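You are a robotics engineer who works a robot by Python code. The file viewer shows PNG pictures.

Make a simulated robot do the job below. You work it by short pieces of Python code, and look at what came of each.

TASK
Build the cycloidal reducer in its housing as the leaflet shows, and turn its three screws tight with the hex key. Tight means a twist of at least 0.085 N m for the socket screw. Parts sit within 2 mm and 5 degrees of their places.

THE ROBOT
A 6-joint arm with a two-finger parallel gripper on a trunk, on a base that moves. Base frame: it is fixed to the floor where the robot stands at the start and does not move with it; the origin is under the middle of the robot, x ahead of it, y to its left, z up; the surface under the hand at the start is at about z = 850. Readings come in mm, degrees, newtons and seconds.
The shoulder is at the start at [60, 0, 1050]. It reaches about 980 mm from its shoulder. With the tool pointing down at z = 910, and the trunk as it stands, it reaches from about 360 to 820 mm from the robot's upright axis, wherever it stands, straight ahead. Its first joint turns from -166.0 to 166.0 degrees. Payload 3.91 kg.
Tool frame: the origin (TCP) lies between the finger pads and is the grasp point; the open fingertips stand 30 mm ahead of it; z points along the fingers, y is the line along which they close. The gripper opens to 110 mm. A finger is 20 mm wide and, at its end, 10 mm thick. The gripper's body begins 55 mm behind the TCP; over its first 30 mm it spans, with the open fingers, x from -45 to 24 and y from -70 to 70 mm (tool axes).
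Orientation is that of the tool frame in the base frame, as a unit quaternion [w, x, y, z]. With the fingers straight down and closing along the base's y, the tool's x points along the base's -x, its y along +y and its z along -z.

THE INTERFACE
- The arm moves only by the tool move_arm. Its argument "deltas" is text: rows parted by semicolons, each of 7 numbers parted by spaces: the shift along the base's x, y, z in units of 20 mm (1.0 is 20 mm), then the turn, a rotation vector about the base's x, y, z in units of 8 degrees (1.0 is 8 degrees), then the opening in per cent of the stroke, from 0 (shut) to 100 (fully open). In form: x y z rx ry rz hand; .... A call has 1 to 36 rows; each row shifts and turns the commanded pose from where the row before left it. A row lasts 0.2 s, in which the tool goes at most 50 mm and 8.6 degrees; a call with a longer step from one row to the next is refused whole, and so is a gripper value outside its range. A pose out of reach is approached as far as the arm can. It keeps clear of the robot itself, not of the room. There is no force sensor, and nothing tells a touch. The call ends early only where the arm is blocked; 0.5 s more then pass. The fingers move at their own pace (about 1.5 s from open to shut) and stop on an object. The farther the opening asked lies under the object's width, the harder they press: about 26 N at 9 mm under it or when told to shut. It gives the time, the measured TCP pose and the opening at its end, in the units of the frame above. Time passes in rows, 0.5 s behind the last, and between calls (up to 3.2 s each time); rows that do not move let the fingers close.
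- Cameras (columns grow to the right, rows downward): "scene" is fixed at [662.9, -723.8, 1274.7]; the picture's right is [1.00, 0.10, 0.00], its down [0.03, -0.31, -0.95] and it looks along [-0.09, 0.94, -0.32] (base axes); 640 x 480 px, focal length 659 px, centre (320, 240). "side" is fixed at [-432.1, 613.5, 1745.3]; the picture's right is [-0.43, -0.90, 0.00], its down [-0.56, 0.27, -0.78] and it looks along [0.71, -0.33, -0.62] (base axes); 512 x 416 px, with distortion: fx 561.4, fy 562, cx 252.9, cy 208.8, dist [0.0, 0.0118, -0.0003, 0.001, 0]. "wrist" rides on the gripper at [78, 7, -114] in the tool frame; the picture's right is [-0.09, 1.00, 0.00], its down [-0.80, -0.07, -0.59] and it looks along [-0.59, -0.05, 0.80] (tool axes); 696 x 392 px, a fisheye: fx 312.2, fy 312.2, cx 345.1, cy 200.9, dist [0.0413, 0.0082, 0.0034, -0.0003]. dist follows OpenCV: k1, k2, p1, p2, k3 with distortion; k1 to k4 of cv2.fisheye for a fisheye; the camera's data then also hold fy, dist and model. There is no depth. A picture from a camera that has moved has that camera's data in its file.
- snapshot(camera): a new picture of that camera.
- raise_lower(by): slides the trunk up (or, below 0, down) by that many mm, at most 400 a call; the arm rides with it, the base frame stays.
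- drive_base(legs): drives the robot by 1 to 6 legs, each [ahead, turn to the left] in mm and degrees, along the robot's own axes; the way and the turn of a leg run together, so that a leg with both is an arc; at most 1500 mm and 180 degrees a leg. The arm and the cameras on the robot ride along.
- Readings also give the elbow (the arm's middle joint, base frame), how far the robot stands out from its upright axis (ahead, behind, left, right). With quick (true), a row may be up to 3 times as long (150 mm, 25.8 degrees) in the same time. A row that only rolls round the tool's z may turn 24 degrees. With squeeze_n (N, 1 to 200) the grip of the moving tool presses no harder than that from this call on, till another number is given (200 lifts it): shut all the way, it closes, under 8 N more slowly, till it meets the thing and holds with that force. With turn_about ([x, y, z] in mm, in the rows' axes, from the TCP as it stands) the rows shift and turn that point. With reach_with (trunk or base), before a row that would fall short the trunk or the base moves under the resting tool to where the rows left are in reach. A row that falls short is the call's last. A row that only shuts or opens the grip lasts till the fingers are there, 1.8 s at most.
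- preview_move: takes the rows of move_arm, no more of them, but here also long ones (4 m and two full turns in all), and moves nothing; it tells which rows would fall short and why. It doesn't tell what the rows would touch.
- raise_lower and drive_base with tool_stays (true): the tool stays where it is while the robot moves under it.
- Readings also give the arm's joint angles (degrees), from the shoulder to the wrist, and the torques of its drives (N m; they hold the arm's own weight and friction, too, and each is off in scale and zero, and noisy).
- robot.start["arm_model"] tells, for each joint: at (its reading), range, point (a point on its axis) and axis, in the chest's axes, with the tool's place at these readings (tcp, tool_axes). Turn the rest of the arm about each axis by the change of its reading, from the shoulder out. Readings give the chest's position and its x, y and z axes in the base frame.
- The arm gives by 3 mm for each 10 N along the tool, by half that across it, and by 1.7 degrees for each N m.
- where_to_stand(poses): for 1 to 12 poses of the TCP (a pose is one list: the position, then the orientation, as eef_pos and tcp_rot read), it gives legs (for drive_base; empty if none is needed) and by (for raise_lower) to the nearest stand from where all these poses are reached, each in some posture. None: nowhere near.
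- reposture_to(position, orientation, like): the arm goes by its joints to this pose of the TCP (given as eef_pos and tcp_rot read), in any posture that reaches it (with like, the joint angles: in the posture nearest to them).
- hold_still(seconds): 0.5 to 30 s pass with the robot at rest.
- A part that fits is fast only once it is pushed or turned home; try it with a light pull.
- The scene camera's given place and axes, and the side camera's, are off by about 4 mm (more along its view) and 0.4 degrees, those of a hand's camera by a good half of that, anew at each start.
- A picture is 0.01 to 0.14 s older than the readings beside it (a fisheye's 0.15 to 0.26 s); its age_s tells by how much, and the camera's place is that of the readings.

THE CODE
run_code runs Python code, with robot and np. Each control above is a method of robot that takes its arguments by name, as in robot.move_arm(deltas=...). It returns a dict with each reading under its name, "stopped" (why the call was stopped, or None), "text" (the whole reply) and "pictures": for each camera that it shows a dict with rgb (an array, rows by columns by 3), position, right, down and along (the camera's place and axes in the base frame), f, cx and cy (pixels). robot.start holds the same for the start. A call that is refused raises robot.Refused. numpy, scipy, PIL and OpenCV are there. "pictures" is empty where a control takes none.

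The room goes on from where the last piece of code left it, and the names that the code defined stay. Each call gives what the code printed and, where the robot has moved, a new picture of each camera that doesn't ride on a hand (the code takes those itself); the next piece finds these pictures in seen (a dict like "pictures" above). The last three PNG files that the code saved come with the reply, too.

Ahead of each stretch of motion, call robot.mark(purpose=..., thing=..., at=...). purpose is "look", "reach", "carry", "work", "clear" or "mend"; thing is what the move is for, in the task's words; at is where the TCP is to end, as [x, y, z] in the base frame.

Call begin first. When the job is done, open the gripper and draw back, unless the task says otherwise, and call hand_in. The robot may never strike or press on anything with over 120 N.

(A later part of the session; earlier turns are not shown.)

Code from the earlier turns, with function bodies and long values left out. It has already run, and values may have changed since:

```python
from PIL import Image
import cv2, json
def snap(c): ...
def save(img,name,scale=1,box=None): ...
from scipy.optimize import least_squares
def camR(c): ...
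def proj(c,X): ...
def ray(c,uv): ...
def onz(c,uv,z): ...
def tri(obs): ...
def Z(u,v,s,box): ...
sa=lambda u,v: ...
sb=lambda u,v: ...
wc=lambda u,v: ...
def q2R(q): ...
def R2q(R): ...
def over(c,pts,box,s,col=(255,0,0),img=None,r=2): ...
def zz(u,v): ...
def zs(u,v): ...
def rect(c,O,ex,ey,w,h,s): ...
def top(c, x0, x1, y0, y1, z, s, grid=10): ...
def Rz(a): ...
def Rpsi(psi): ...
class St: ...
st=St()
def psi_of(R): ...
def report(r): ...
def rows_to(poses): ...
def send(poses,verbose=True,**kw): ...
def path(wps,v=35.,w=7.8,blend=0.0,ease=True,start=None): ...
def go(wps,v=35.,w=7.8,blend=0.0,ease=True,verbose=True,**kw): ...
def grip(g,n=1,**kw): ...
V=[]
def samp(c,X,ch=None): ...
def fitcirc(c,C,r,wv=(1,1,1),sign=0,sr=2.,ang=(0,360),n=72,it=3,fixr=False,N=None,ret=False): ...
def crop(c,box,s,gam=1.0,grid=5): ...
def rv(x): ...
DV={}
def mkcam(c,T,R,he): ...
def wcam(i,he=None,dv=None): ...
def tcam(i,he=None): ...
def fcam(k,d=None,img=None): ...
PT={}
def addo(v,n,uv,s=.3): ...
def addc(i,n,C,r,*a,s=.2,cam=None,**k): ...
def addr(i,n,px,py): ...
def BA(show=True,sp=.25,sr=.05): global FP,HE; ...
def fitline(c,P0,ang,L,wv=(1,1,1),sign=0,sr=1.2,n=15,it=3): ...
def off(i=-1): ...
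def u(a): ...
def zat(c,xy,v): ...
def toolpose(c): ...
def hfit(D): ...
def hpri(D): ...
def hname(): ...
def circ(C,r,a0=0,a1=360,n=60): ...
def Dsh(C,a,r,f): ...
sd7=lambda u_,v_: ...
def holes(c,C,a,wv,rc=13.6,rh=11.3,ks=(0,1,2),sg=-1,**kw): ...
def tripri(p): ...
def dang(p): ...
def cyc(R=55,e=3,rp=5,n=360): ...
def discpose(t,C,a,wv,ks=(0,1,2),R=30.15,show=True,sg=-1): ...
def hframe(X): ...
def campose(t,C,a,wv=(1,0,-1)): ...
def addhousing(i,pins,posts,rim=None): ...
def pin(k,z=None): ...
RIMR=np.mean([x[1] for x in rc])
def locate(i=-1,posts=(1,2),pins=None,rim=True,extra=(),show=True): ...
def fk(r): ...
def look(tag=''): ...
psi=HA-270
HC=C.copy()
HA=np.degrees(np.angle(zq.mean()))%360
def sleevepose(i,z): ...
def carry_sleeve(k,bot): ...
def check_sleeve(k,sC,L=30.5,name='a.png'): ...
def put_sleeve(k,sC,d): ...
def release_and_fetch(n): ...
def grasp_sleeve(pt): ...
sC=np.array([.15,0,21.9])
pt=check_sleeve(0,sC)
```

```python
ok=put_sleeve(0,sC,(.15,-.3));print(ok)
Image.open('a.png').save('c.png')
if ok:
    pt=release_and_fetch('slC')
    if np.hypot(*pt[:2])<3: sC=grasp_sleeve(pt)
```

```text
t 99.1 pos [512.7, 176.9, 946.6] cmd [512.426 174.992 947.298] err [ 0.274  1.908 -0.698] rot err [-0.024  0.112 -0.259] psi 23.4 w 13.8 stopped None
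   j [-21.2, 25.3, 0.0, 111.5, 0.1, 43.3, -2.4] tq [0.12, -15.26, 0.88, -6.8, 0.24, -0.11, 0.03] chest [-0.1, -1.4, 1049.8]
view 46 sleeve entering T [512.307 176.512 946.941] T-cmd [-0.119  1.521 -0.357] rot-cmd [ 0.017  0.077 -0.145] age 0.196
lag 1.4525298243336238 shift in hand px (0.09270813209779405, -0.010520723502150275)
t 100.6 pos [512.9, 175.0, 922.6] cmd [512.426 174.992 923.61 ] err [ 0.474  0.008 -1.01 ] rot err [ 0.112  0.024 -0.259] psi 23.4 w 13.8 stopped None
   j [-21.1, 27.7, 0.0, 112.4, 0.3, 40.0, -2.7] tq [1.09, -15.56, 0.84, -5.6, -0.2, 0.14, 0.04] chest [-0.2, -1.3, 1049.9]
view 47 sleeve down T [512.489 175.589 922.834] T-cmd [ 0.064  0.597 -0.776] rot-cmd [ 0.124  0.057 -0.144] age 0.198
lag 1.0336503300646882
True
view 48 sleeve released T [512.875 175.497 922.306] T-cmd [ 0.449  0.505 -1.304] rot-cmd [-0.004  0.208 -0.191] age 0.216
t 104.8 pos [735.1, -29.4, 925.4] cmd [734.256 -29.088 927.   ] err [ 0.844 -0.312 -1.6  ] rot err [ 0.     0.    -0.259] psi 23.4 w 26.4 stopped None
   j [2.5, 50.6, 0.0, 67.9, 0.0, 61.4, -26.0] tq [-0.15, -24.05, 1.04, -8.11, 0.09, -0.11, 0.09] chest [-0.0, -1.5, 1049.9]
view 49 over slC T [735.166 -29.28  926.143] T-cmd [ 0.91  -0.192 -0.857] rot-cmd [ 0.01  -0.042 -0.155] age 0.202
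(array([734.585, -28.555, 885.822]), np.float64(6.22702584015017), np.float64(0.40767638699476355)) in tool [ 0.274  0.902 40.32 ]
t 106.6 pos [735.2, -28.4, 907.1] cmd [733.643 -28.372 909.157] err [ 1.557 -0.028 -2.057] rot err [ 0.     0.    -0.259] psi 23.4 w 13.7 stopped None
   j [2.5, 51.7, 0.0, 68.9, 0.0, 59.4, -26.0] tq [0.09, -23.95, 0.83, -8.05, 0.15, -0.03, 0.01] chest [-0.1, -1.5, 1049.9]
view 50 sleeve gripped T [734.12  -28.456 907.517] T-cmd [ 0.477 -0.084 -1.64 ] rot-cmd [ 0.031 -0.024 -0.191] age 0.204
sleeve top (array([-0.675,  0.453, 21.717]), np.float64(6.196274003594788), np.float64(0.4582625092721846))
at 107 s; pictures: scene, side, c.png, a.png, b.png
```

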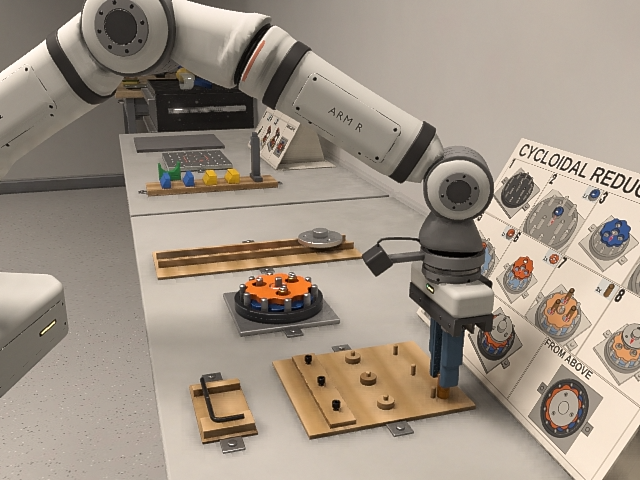

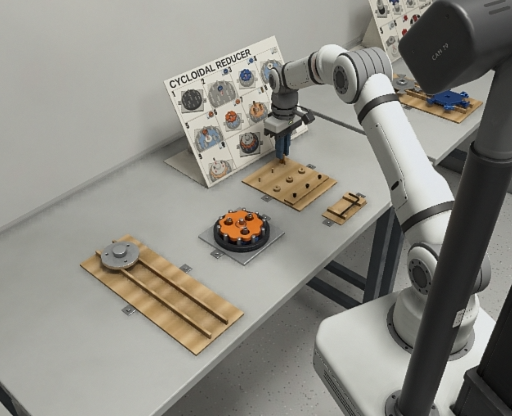

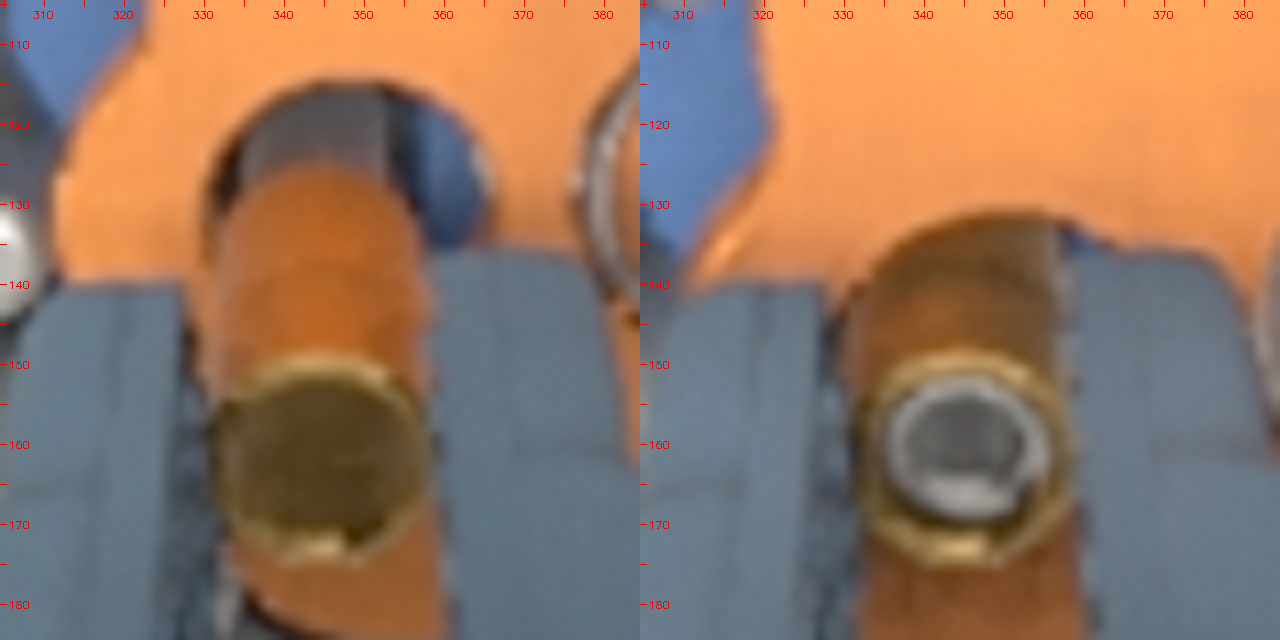

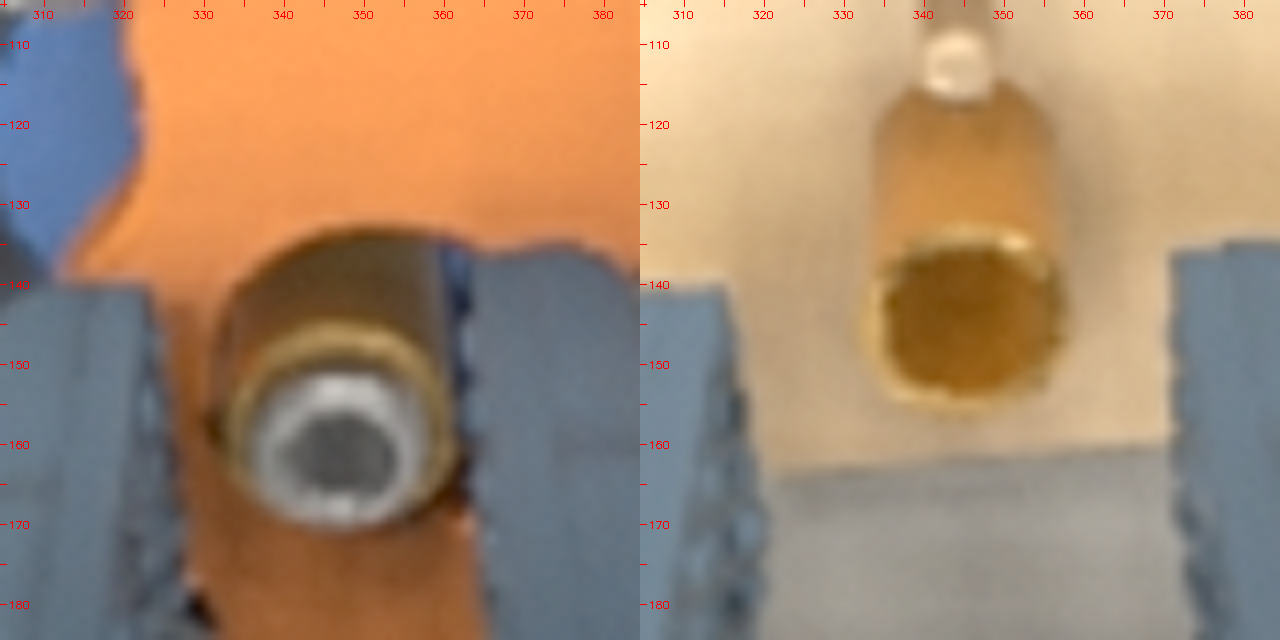

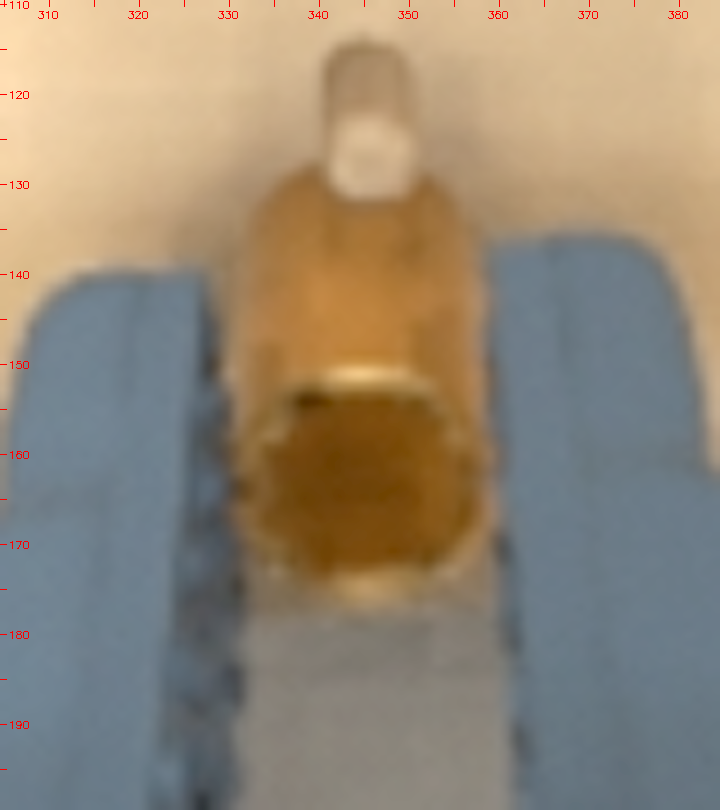

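```python
OFF=np.array([-.1,1.0,-1.4]);sC=np.array([-.7,0,21.7]);r=carry_sleeve(2,sC+[0,0,30.5])
look('sleeve over P2');c=locate(posts=(0,));pt=check_sleeve(2,sC)
```

```text
t 110.7 pos [469.9, 206.7, 955.2] cmd [469.798 205.688 956.112] err [ 0.102  1.012 -0.912] rot err [ 0.     0.    -0.259] psi 23.4 w 13.6 stopped None
   j [-26.7, 21.4, 0.0, 116.2, 0.0, 42.4, 3.2] tq [0.02, -14.53, 0.68, -6.98, 0.12, 0.05, -0.01] chest [-0.2, -1.4, 1049.8]
view 51 sleeve over P2 T [469.475 206.702 955.456] T-cmd [-0.323  1.014 -0.656] rot-cmd [ 0.026  0.001 -0.173] age 0.225
P0 [0.17 0.16]; pin7 [-0.   -0.04]; pin8 [-0.02 -0.02];  
located 51 dv [-0.226  0.179 -0.119  0.006  0.007 -0.022] T [469.249 206.881 955.337] off [-0.55   1.193 -0.775] psi 23.49 cost 0.4
post in tool [-1.03  -0.385 56.325] sleeve top (array([-1.159,  0.729, 21.7  ]), np.float64(6.202564448713564), np.float64(0.5155340690542599)) bottom (array([-0.301, -0.487, 52.2  ]), 7.3, np.float64(0.5301145953107717))
at 111 s; pictures: scene, side, a.png
```

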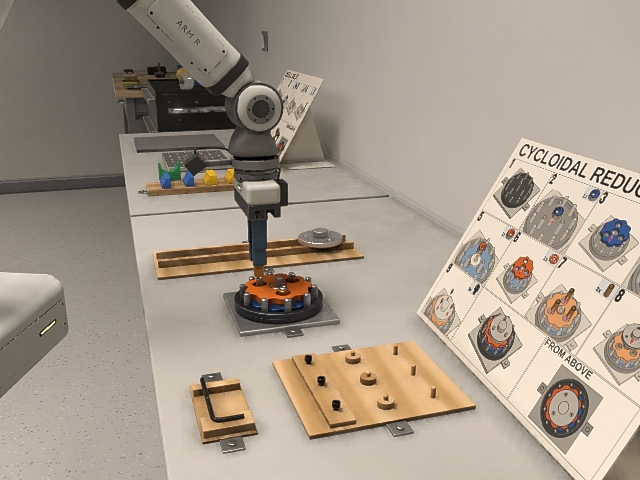

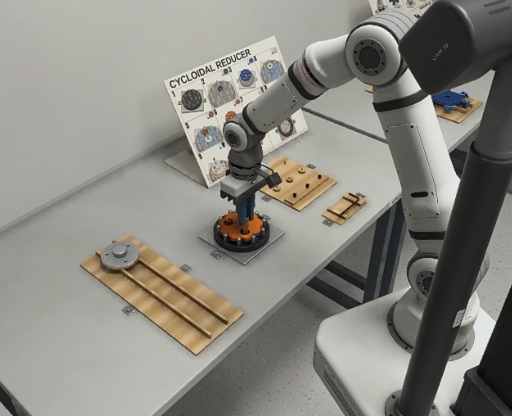

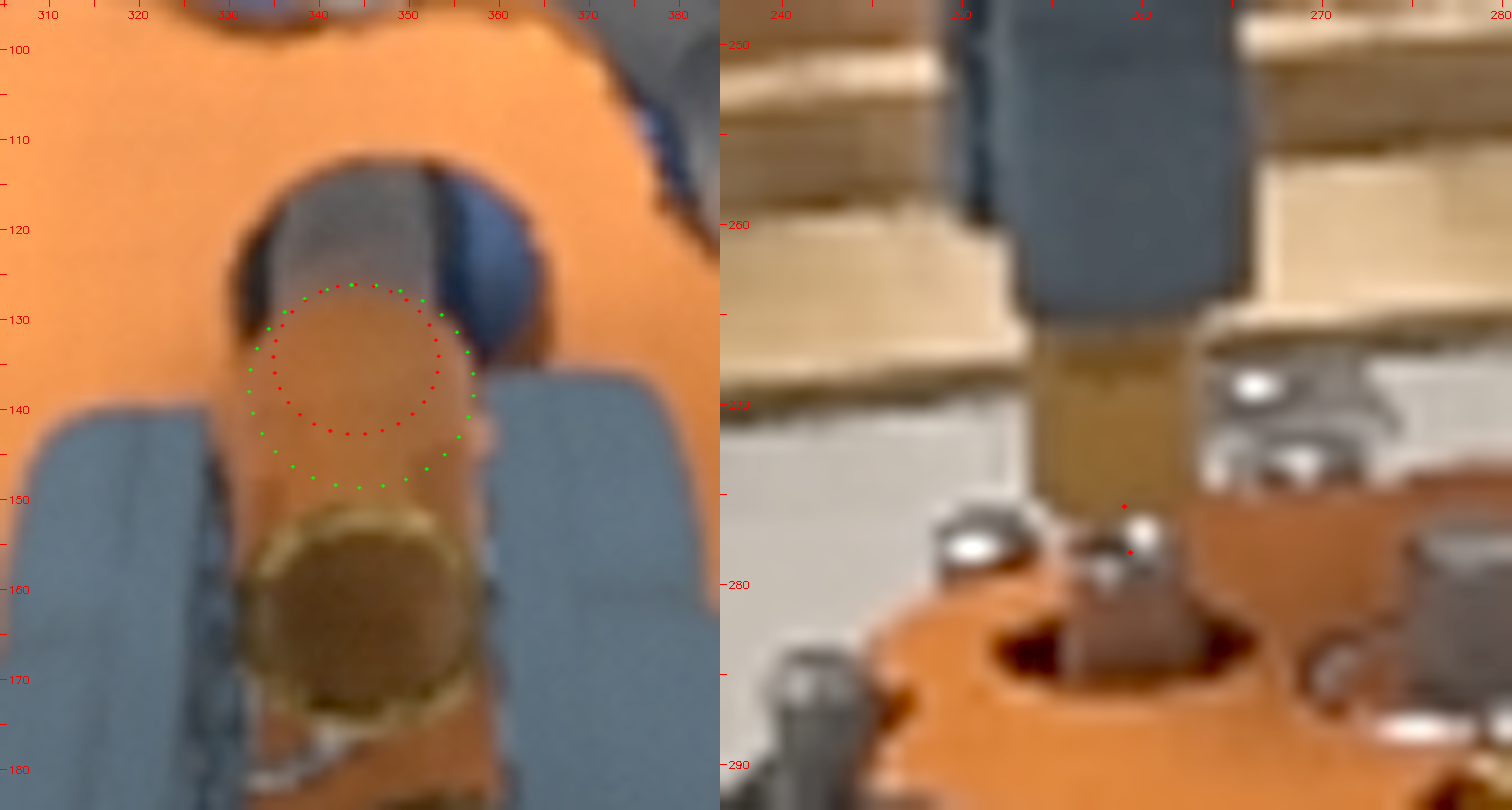

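```python
ok=put_sleeve(2,sC,(-.35,-.25));print(ok)
Image.open('a.png').save('c.png')
if ok:
    robot.mark(purpose='clear',thing='brass sleeve',at=[st.p[0],st.p[1],945])
    grip(19.5,verbose=False);look('sleeve released');save(crop(tcam(-1),(270,105,420,215),8,.7),'a.png')
    p=st.p.copy();CV=np.array([533.6,490.3,890.5]);h=CV-[.3,.5,0];h[2]=936;d=h-p;d[2]=0;d/=np.linalg.norm(d)
    robot.mark(purpose='reach',thing='cover',at=[533.6,490.3,912])
    go([([p[0],p[1],942],None,19.5,14),(np.array([p[0],p[1],960])+35*d,Rpsi(29),40),(h-25*d+[0,0,20],Rpsi(68),40),(h+[0,0,3],None,40,14),(h,None,40,6)],v=36,blend=.7)
    c=look('over cover');save(np.hstack([crop(c,(250,50,440,220),5,.9),top(c,483.6,583.6,440.3,540.3,879.3,8.5,10)]),'b.png')
```

```text
t 112.0 pos [469.9, 206.8, 946.5] cmd [470.219 205.6   947.112] err [-0.319  1.2   -0.612] rot err [ 0.224  0.047 -0.147] psi 23.5 w 13.6 stopped None
   j [-26.5, 22.3, 0.0, 116.6, 0.4, 41.0, 2.8] tq [0.73, -14.2, 0.84, -5.83, -0.33, 0.03, 0.07] chest [-0.2, -1.3, 1049.8]
view 52 sleeve entering T [469.755 206.694 946.887] T-cmd [-0.464  1.094 -0.225] rot-cmd [ 0.221  0.028 -0.18 ] age 0.21
lag 0.5496518375381356 shift in hand px (-0.10297648318227104, 0.11357306880807805)
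t 113.6 pos [471.2, 206.0, 921.1] cmd [470.219 205.6   922.575] err [ 0.981  0.4   -1.475] rot err [-0.024  0.112 -0.147] psi 23.5 w 13.6 stopped None
   j [-26.6, 25.0, 0.0, 117.4, 0.0, 37.6, 3.1] tq [0.21, -15.31, 0.84, -6.33, 0.08, -0.06, 0.05] chest [-0.1, -1.4, 1049.8]
view 53 sleeve down T [470.366 206.283 921.247] T-cmd [ 0.146  0.683 -1.328] rot-cmd [ 0.018  0.033 -0.122] age 0.212
lag -0.5530307308035844
True
view 54 sleeve released T [470.548 206.339 921.117] T-cmd [ 0.328  0.739 -1.458] rot-cmd [ 0.018  0.03  -0.122] age 0.212
t 117.7 pos [532.3, 489.6, 935.3] cmd [533.3 489.8 936. ] err [-1.  -0.2 -0.7] rot err [-0.254 -0.033 -0.016] psi 68.0 w 39.7 stopped None
   j [-46.1, 50.8, 0.0, 66.0, -0.1, 63.3, -21.9] tq [-0.19, -24.33, 0.93, -8.07, 0.12, -0.11, 0.06] chest [-0.1, -1.3, 1049.8]
view 55 over cover T [531.907 490.435 935.511] T-cmd [-1.393  0.635 -0.489] rot-cmd [-0.122 -0.009  0.013] age 0.199
Traceback (most recent call last):
  File "code64", line 10, in <module>
    c=look('over cover');save(np.hstack([crop(c,(250,50,440,220),5,.9),top(c,483.6,583.6,440.3,540.3,879.3,8.5,10)]),'b.png')
                              ~~~~~~~~~^^^^^^^^^^^^^^^^^^^^^^^^^^^^^^^^^^^^^^^^^^^^^^^^^^^^^^^^^^^^^^^^^^^^^^^^^^^^^
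ValueError: all the input array dimensions except for the concatenation axis must match exactly, but along dimension 0, the array at index 0 has size 850 and the array at index 1 has size 849
at 118 s; pictures: scene, side, c.png, a.png
```

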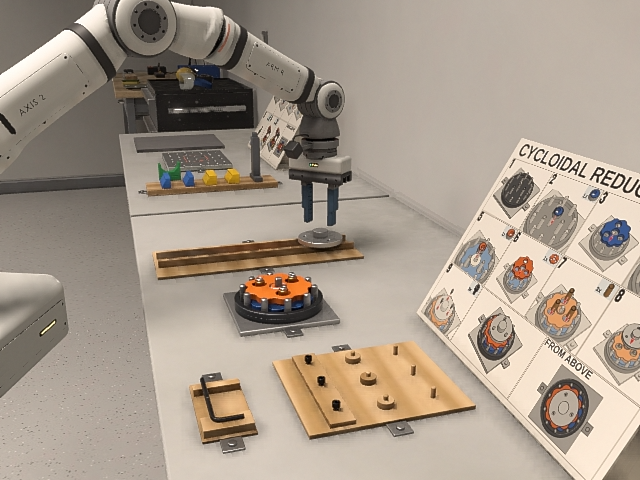

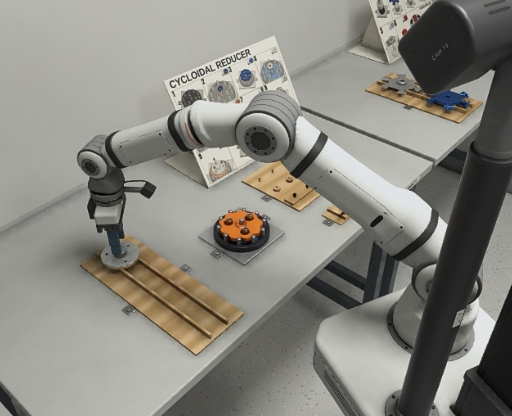

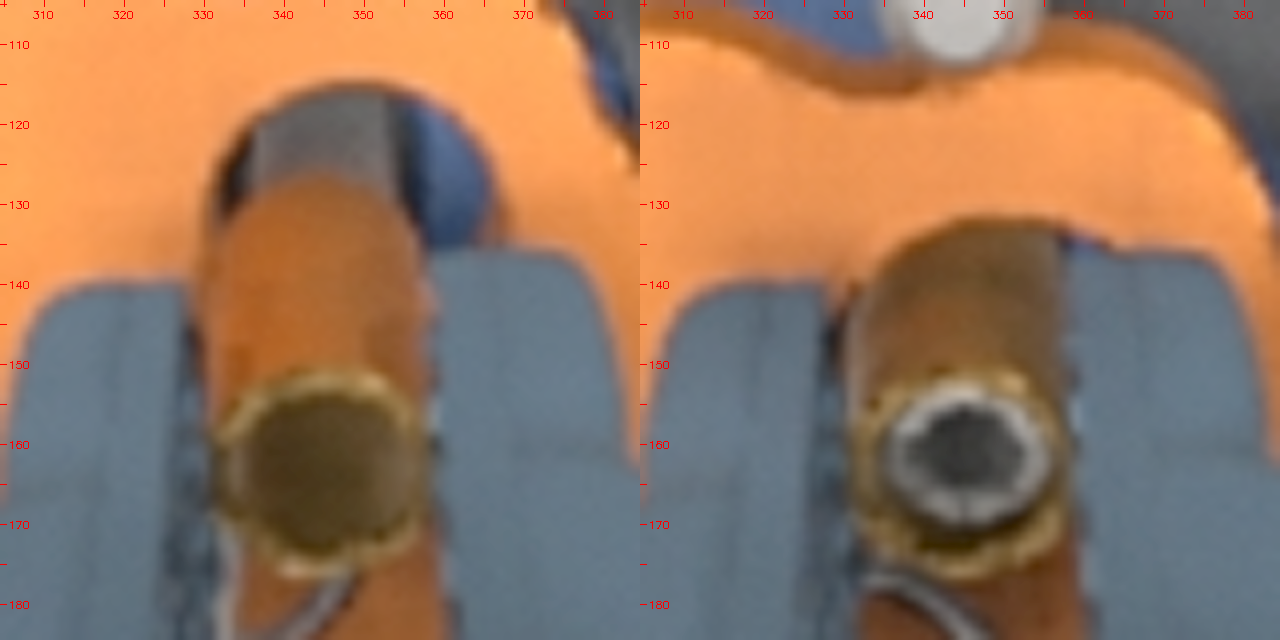

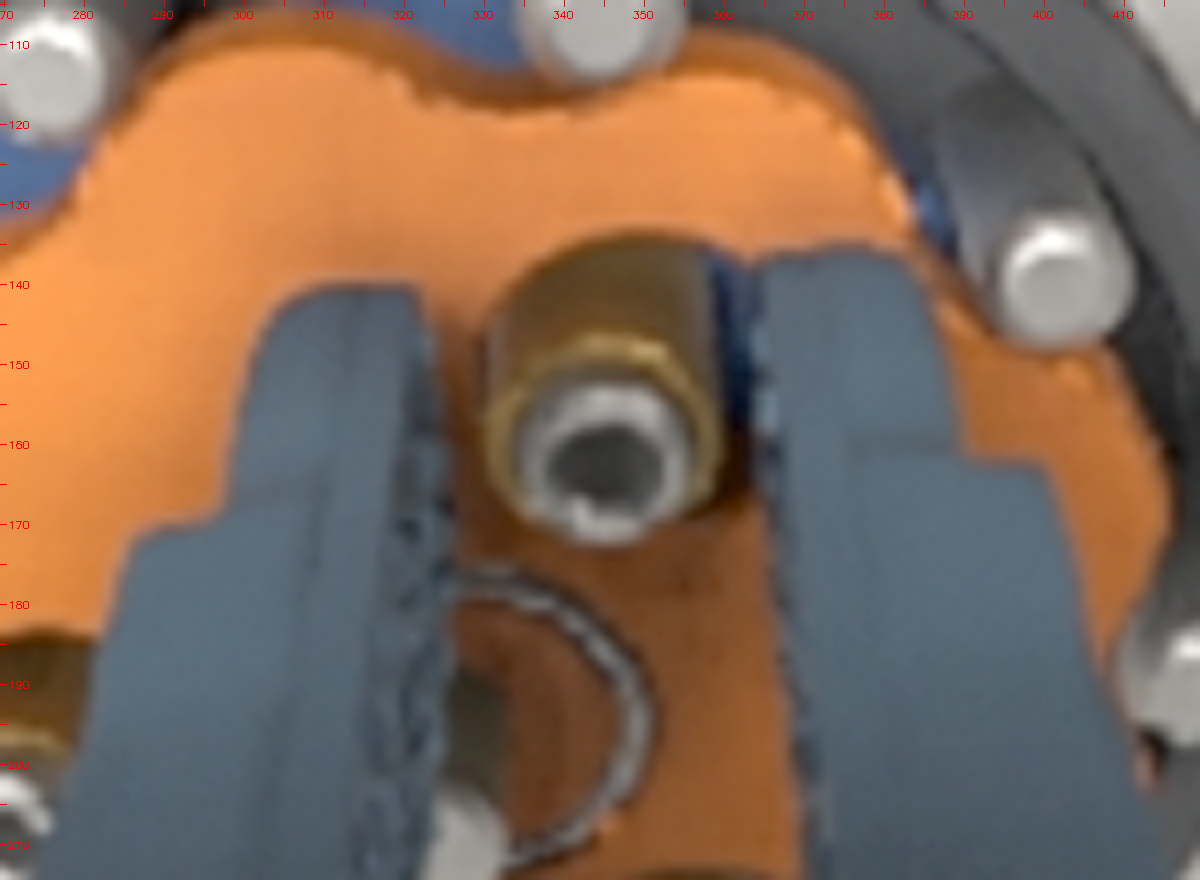

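```python
def hs(*ims):
    H=max(i.shape[0] for i in ims);return np.hstack([np.pad(i,((0,H-i.shape[0]),(0,0),(0,0))) for i in ims])
c=wcam(55);save(hs(crop(c,(250,50,440,220),4,.9),top(c,483.6,583.6,440.3,540.3,879.3,8.5,10)),'b.png')
save(hs(crop(V[55]['S'],(290,215,350,255),12,.8),crop(V[55]['S'],(240,265,315,315),10,.8)),'a.png')
```

```text
at 118 s; pictures: b.png, a.png
```

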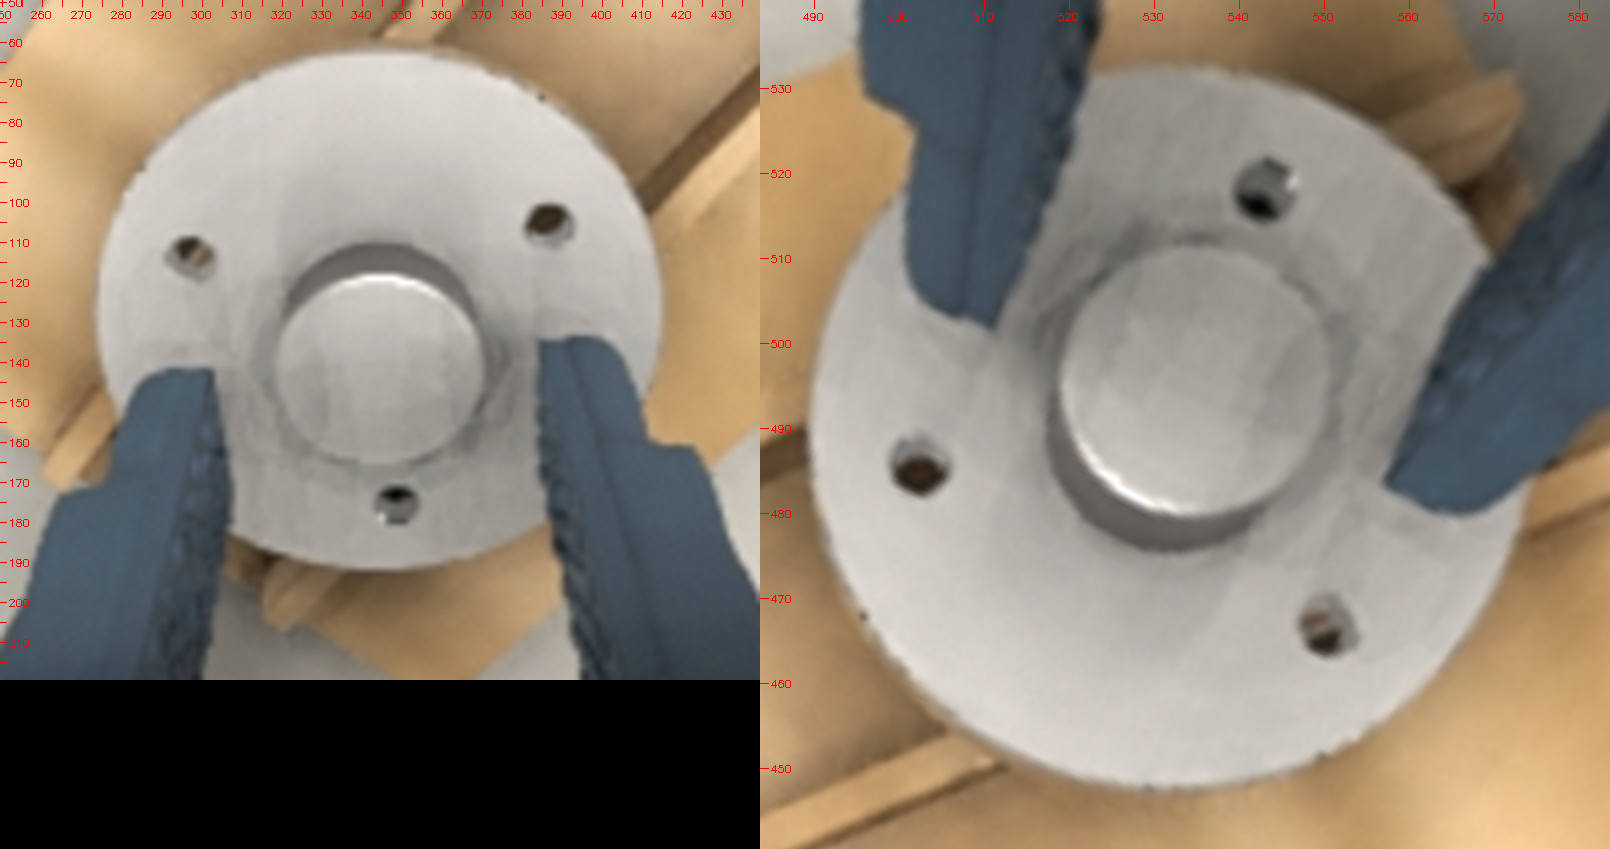

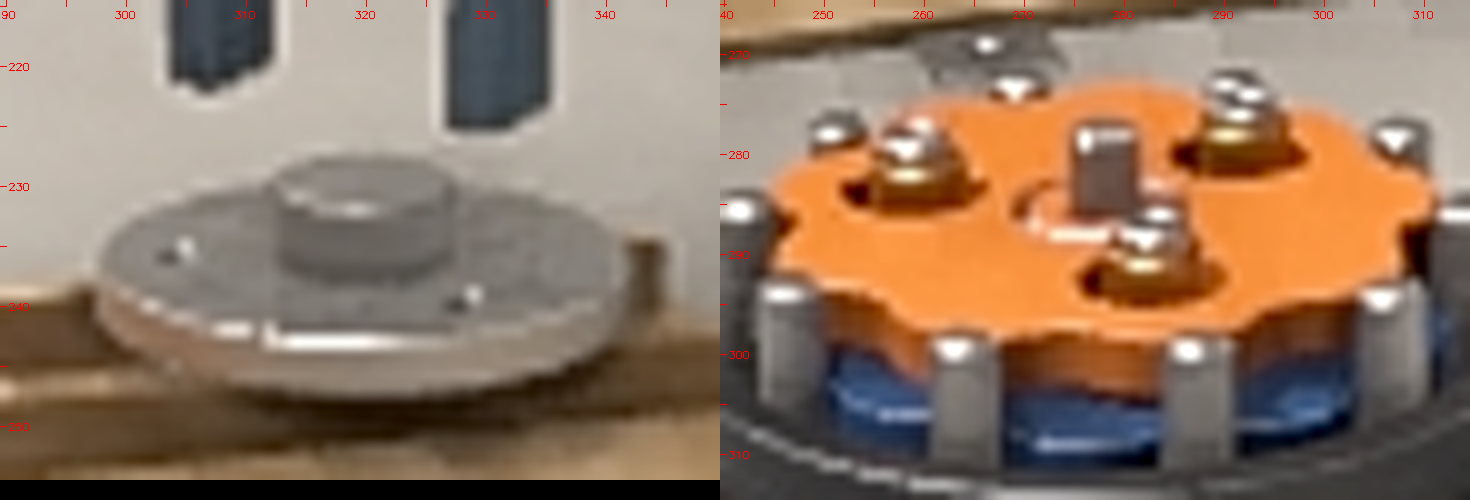

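```python
def coverpose(t,C,a,show=True,rim=None):
    C=np.array(C,float)
    for it in range(3):
        hs_=[fitcirc(t,C+30*u(a+120*k),3.55,(1,1,1),-1,sr=1.3 if it==0 else .7) for k in range(3)]; uv=[proj(t,h[0])[0] for h in hs_]
        s=least_squares(lambda x:(proj(t,[x[:3]+30*u(x[3]+120*k) for k in range(3)])-uv).ravel(),[*C,a]);C=s.x[:3];a=s.x[3]
    if show: print('cover',C,'ang %.2f'%a,'res',s.fun,[(round(h[1],2),round(h[2],2)) for h in hs_])
    return C,a
c=wcam(55)
print(fitcirc(c,[532,490,879.3],42.4,(0,0,1),1,sr=1.5,ang=(20,90,170,200,290,320)))
cC,ca=coverpose(c,[532,490,879.3],68.5)
print(fitcirc(c,[532,490,879.3],15,(1,1,1),-1,sr=1.5,ang=(190,310)),fitcirc(c,[532,490,891.3],14.7,(1,1,1),0,sr=1.2))
cs=fcam('S');print(zat(cs,cC+42.4*u(275),242.6),zat(cs,cC+42.4*u(275),247.7),zat(cs,cC,229.9))
print(c['T'],c['Rt'].T@(cC-c['T']))
```

```text
(array([531.957, 490.011, 879.3  ]), np.float64(42.48662491112107), np.float64(0.2948201544261208))
cover [532.025 490.305 878.764] ang 68.39 res [ 0.057 -0.155  0.075  0.114 -0.129  0.026] [(np.float64(3.63), np.float64(0.19)), (np.float64(3.5), np.float64(0.17)), (np.float64(3.49), np.float64(0.29))]
(array([532.159, 490.454, 879.3  ]), np.float64(15.19105549465814), np.float64(0.08531137162809849)) (array([532.082, 490.397, 891.3  ]), np.float64(14.720422140601384), np.float64(0.1452621947207214))
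(np.float64(878.9), np.float64(318.49776120094987)) (np.float64(868.7), np.float64(318.4792170724189)) (np.float64(890.6), np.float64(318.985943288748))
[531.907 490.435 935.511] [-0.032 -0.104 56.747]
at 118 s; pictures: none, as the robot has not moved
```

```python
p=st.p+[-.4,0,0];p[2]=912.3
r=send(path([(p,None,40)],v=9)+[(p,st.R,20)])
look('cover gripped');t=tcam(-1);zt=wcam(-1)['T'][2]-878.9
cC,ca=coverpose(t,[0,0,zt],179.6);print(zt,fitcirc(t,cC,15,(1,1,1),-1,sr=1.2,ang=(-50,50)),fitcirc(t,cC,42.45,(1,1,1),0,sr=1.2,ang=(-65,65,170,190)))
save(crop(t,(250,70,440,220),6,.9),'a.png')
```

```text
t 119.5 pos [532.0, 489.4, 910.2] cmd [532.9 489.8 912.3] err [-0.9 -0.4 -2.1] rot err [-0.254 -0.033 -0.016] psi 68.0 w 28.6 stopped None
   j [-46.1, 52.2, 0.0, 67.2, -0.1, 60.7, -21.9] tq [-0.31, -24.65, 0.75, -7.97, 0.22, -0.18, 0.02] chest [-0.1, -1.4, 1049.8]
view 56 cover gripped T [531.258 489.886 910.787] T-cmd [-1.642  0.086 -1.513] rot-cmd [-0.124 -0.019  0.018] age 0.218
cover [-1.193  0.308 32.569] ang 179.40 res [-0.367 -0.149  0.082  0.357  0.254 -0.224] [(np.float64(3.41), np.float64(0.18)), (np.float64(3.59), np.float64(0.29)), (np.float64(3.72), np.float64(0.18))]
31.88684390701974 (array([-1.212, -0.058, 32.569]), np.float64(14.909031690089694), np.float64(0.08425916907309008)) (array([-1.137, -0.004, 32.569]), np.float64(42.72172190842861), np.float64(0.2375457810786653))
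at 120 s; pictures: scene, side, a.png
```

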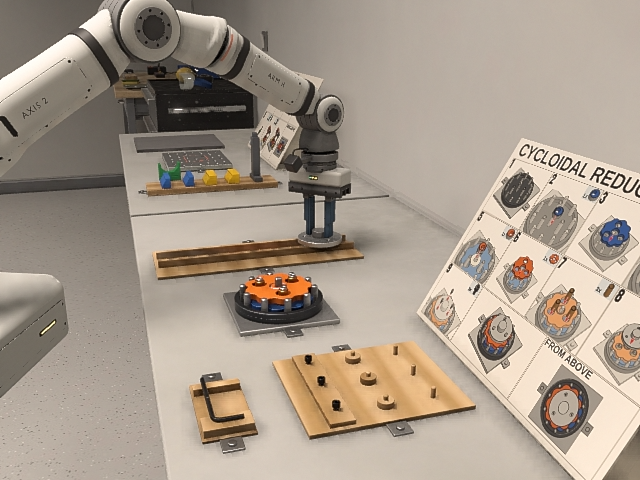

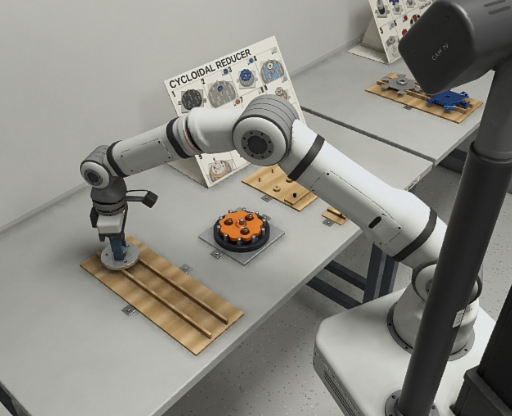

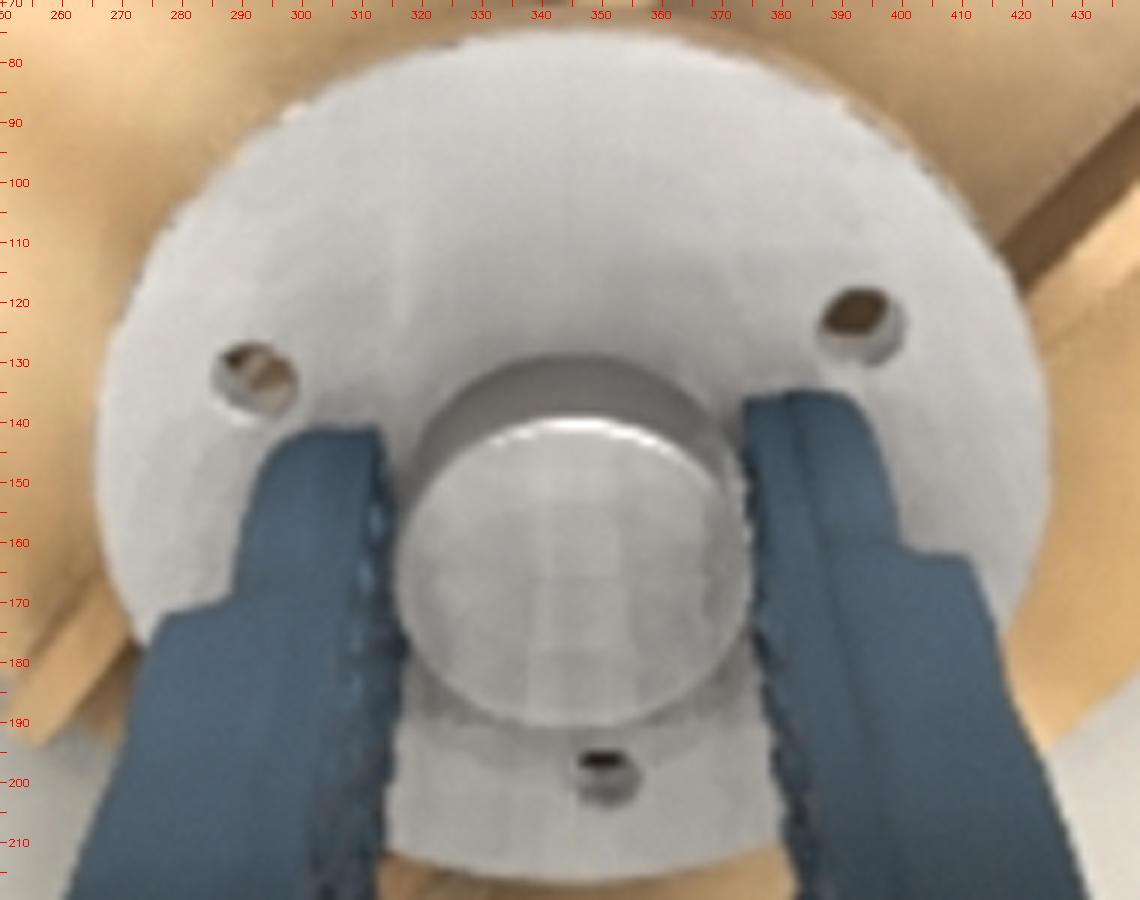

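```python
robot.mark(purpose='carry',thing='cover onto the posts',at=[499.6,202.9,938])
cC=np.array([-1.05,0,32.2]);psi=HA-240-.45
tg=np.array([*HC[:2],905.5])-Rpsi(psi)@(cC+[0,0,10])-np.array([-.3,.6,-1.])
p=st.p.copy()
r=go([(p+[0,0,20],None,20,10),(p+[-5,-40,55],Rpsi(65),20,25),(tg+[3,25,17],Rpsi(psi),20,30),(tg+[0,0,3],None,20,12),(tg,None,20,5)],blend=.7)
look('cover over posts');c=locate(posts=());t=tcam(-1)
cC2,ca=coverpose(t,cC,179.5);print(fitcirc(t,cC,15,(1,1,1),-1,sr=1.2,ang=(-50,50)),fitcirc(t,cC,42.45,(-1,0,1),1,sr=1.2,ang=(-65,65,170,190)))
print('cover centre in housing',hframe(c['T']+c['Rt']@cC),'turn',psi_of(c['Rt'])-(ca-180)+240-HA)
save(crop(c,(230,10,460,230),6,.8),'a.png');save(crop(V[-1]['S'],(235,250,325,320),10,.8),'b.png')
```

```text
t 123.1 pos [499.5, 202.3, 947.3] cmd [499.845 202.248 948.7  ] err [-0.345  0.052 -1.4  ] rot err [-0.153 -0.205  0.104] psi 53.3 w 28.6 stopped None
   j [-24.8, 24.9, 0.0, 111.9, -0.3, 43.1, -28.3] tq [-0.55, -16.25, 0.74, -7.1, 0.04, -0.08, 0.07] chest [0.1, -1.4, 1049.8]
view 57 cover over posts T [499.353 203.064 947.625] T-cmd [-0.492  0.816 -1.075] rot-cmd [-0.121 -0.139  0.088] age 0.221
pin0 [-0.32 -0.02]; pin7 [ 0.16 -0.18]; pin8 [0.02 0.01]; pin9 [-0.23  0.08]; rim [ 0.19 -0.12];  
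located 57 dv [-0.17   1.805  1.554 -0.002  0.016  0.051] T [499.183 204.869 949.179] off [-0.662  2.621  0.479] psi 53.37 cost 8.3
cover [-1.075  0.126 32.594] ang 179.52 res [-0.174  0.076  0.129  0.104  0.032 -0.17 ] [(np.float64(3.32), np.float64(0.1)), (np.float64(3.46), np.float64(0.22)), (np.float64(3.6), np.float64(0.11))]
(array([-1.146, -0.057, 32.2  ]), np.float64(14.951277054036012), np.float64(0.07769277934682726)) (array([-0.517,  0.232, 32.2  ]), np.float64(43.13427042181746), np.float64(0.4214874693639024))
cover centre in housing [ -1.908   0.514 916.979] turn 0.16500513102778314
at 123 s; pictures: scene, side, a.png, b.png
```

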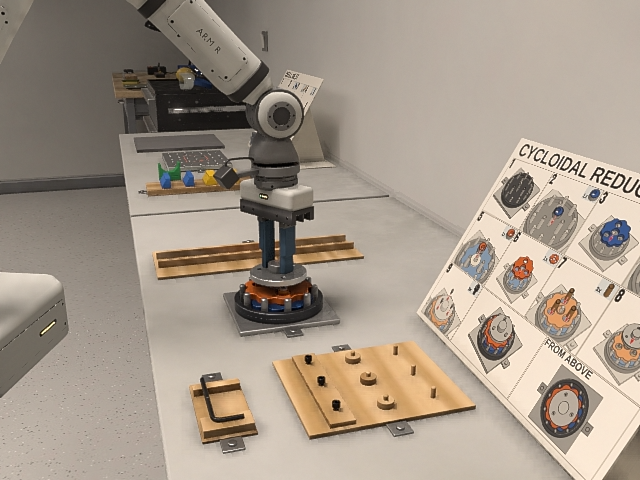

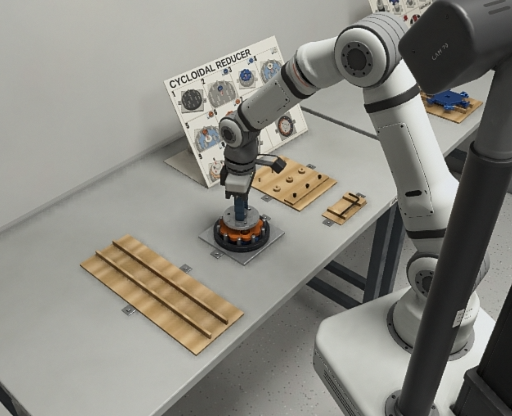

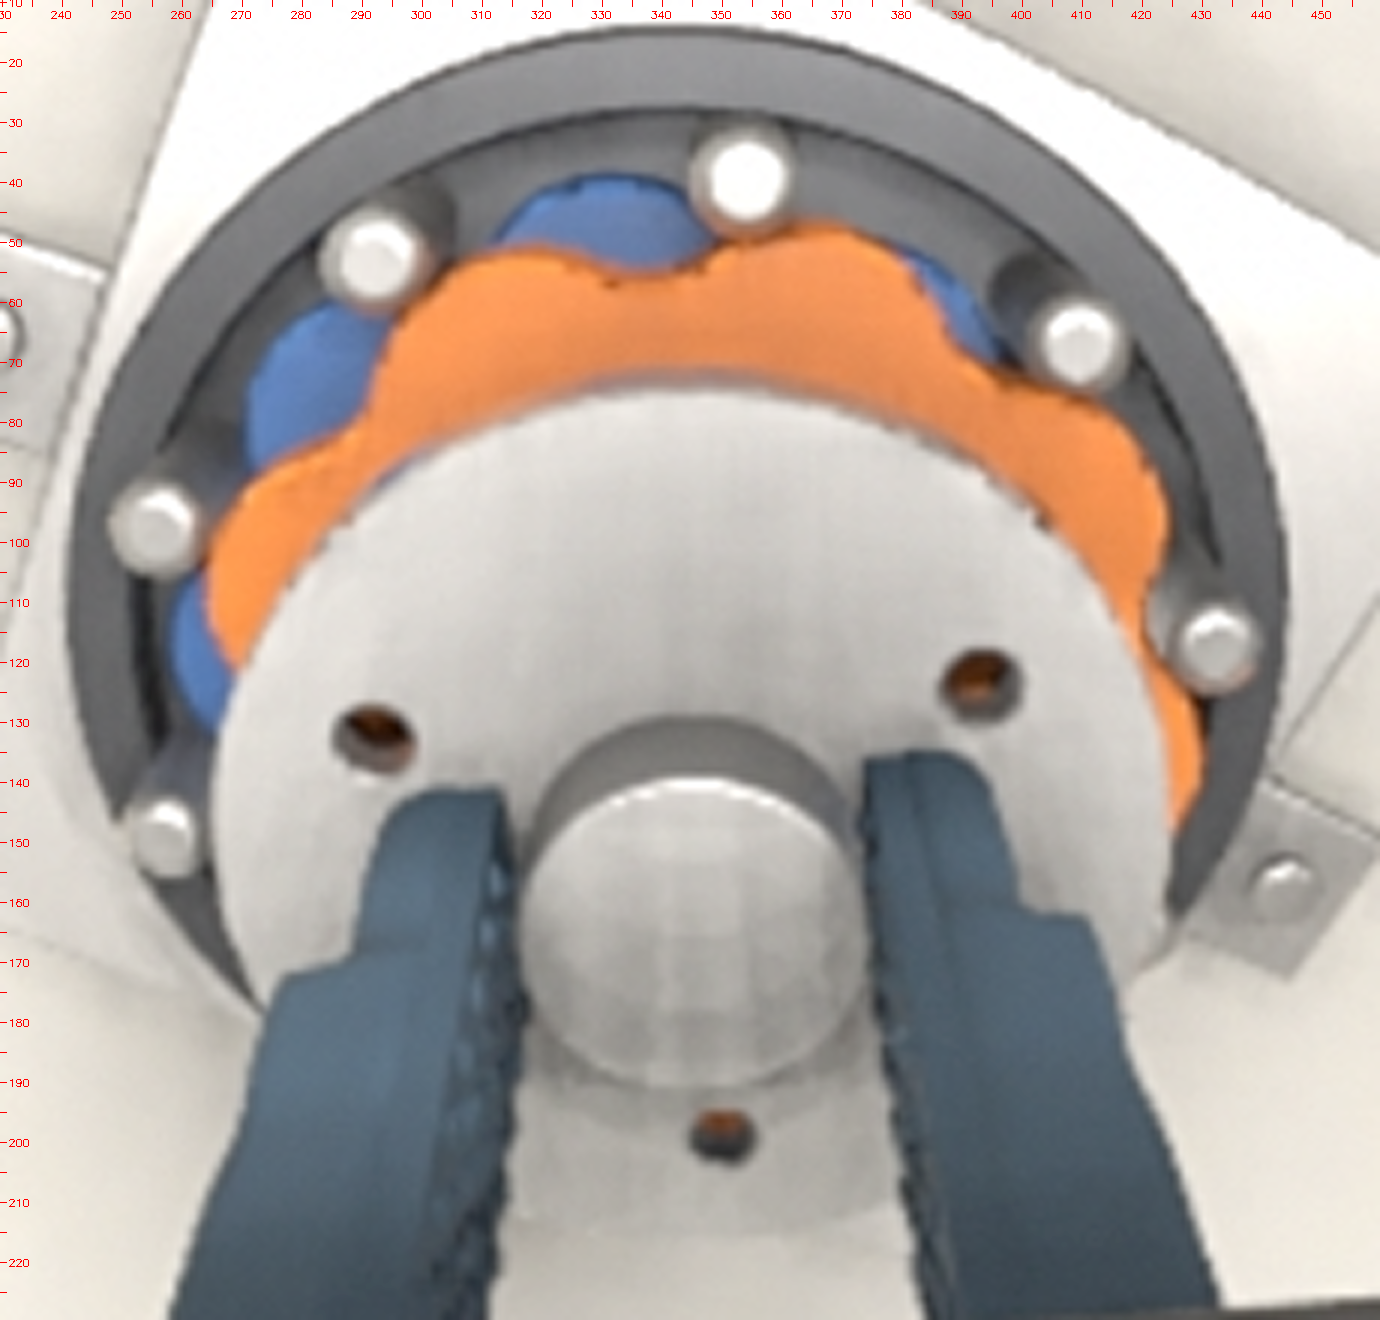

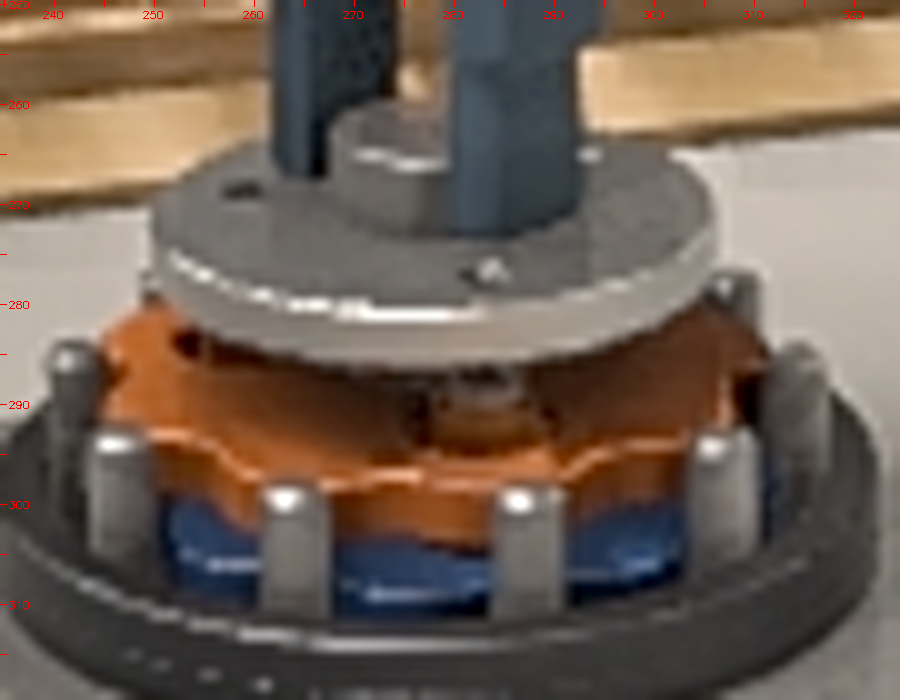

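```python
look('again');DV[len(V)-1]=DV[len(V)-2].copy();c=locate(posts=(),pins=(6,7,8,9,0,1))
print('cover centre - HC',c['T']+c['Rt']@cC-HC)
for k in(6,7,8,9,0,1): print(k,fitcirc(c,pin(k),3.35,(1,1,1),1,sr=.8)[0]-pin(k))
print(fitcirc(c,[*HC[:2],873.5],RIMR,(1,1,1),-1,sr=2,ang=(150,320)))
cs=fcam('S',img=V[-1]['S']);X=c['T']+c['Rt']@cC
bs=(240,250,320,300);im=crop(cs,bs,16,.8);im=over(cs,np.vstack([circ(X,42.45),circ(X-[0,0,10],42.45,185,355),circ(X+[0,0,12],15,n=30)]),bs,16,img=im,r=1.3);save(im,'a.png')
```

```text
view 58 again T [499.353 203.064 947.625] T-cmd [-0.492  0.816 -1.075] rot-cmd [-0.121 -0.139  0.088] age 0.221
pin6 [ 0.08 -0.19]; pin7 [ 0.07 -0.06]; pin8 [-0.03  0.03]; pin9 [-0.14  0.05]; pin0 [-0.19 -0.07]; rim [ 0.02 -0.25];  
located 58 dv [-0.276  1.75   1.916  0.017  0.014  0.064] T [499.077 204.814 949.541] off [-0.768  2.566  0.841] psi 53.38 cost 8.4
cover centre - HC [-0.4    1.909 18.346]
6 [ 0.061 -0.097  0.   ]
7 [ 0.059 -0.014  0.   ]
8 [-0.011  0.046  0.   ]
9 [-0.083  0.06   0.   ]
0 [-0.084 -0.038  0.   ]
1 [0.462 0.325 0.   ]
(array([500.181, 203.357, 873.5  ]), np.float64(67.44197774405616), np.float64(0.13578314449335596))
at 123 s; pictures: a.png
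```

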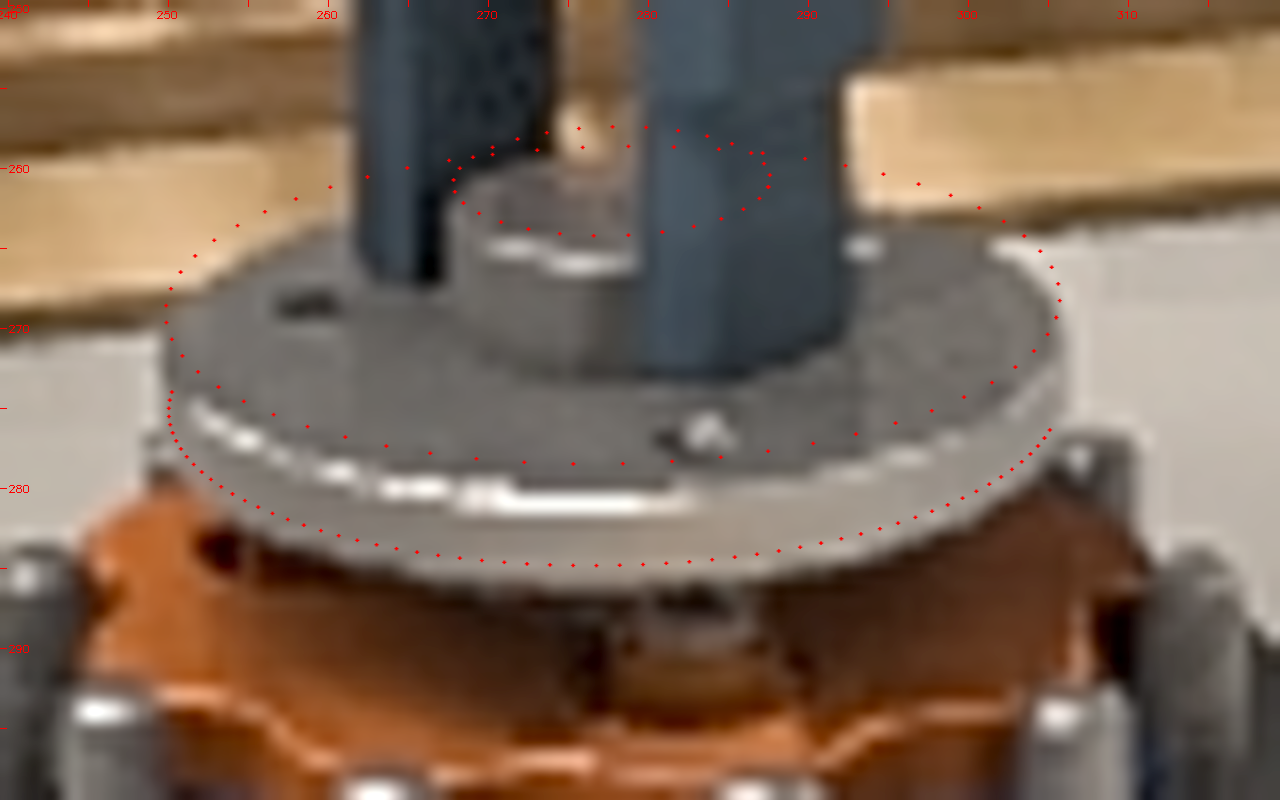

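```python
r=go([(st.p+[.2,-1.0,-1.8],None,20)],v=1.5)
look('cover trimmed');c=locate(posts=(),pins=(6,7,8,9,0))
print('cover centre - HC',c['T']+c['Rt']@cC-HC)
```

```text
t 123.9 pos [498.7, 202.0, 946.2] cmd [500.045 201.248 946.9  ] err [-1.345  0.752 -0.7  ] rot err [-0.307 -0.154  0.156] psi 53.4 w 28.6 stopped None
   j [-24.8, 25.0, 0.0, 112.1, -0.3, 42.8, -28.3] tq [-0.46, -16.93, 0.8, -7.05, 0.12, -0.08, 0.08] chest [-0.1, -1.5, 1049.8]
view 59 cover trimmed T [498.569 202.174 946.156] T-cmd [-1.476  0.926 -0.744] rot-cmd [-0.145 -0.138  0.117] age 0.222
pin6 [-0.08  0.08]; pin7 [0.04 0.  ]; pin8 [ 0.03 -0.02]; pin9 [-0.11  0.  ]; pin0 [-0.16 -0.04]; rim [ 0.09 -0.34];  
located 59 dv [ 1.204  1.371  0.325  0.01  -0.017  0.06 ] T [499.773 203.545 946.481] off [-0.272  2.297 -0.419] psi 53.41 cost 4.9
cover centre - HC [ 0.313  0.623 15.286]
at 124 s; pictures: scene, side
```

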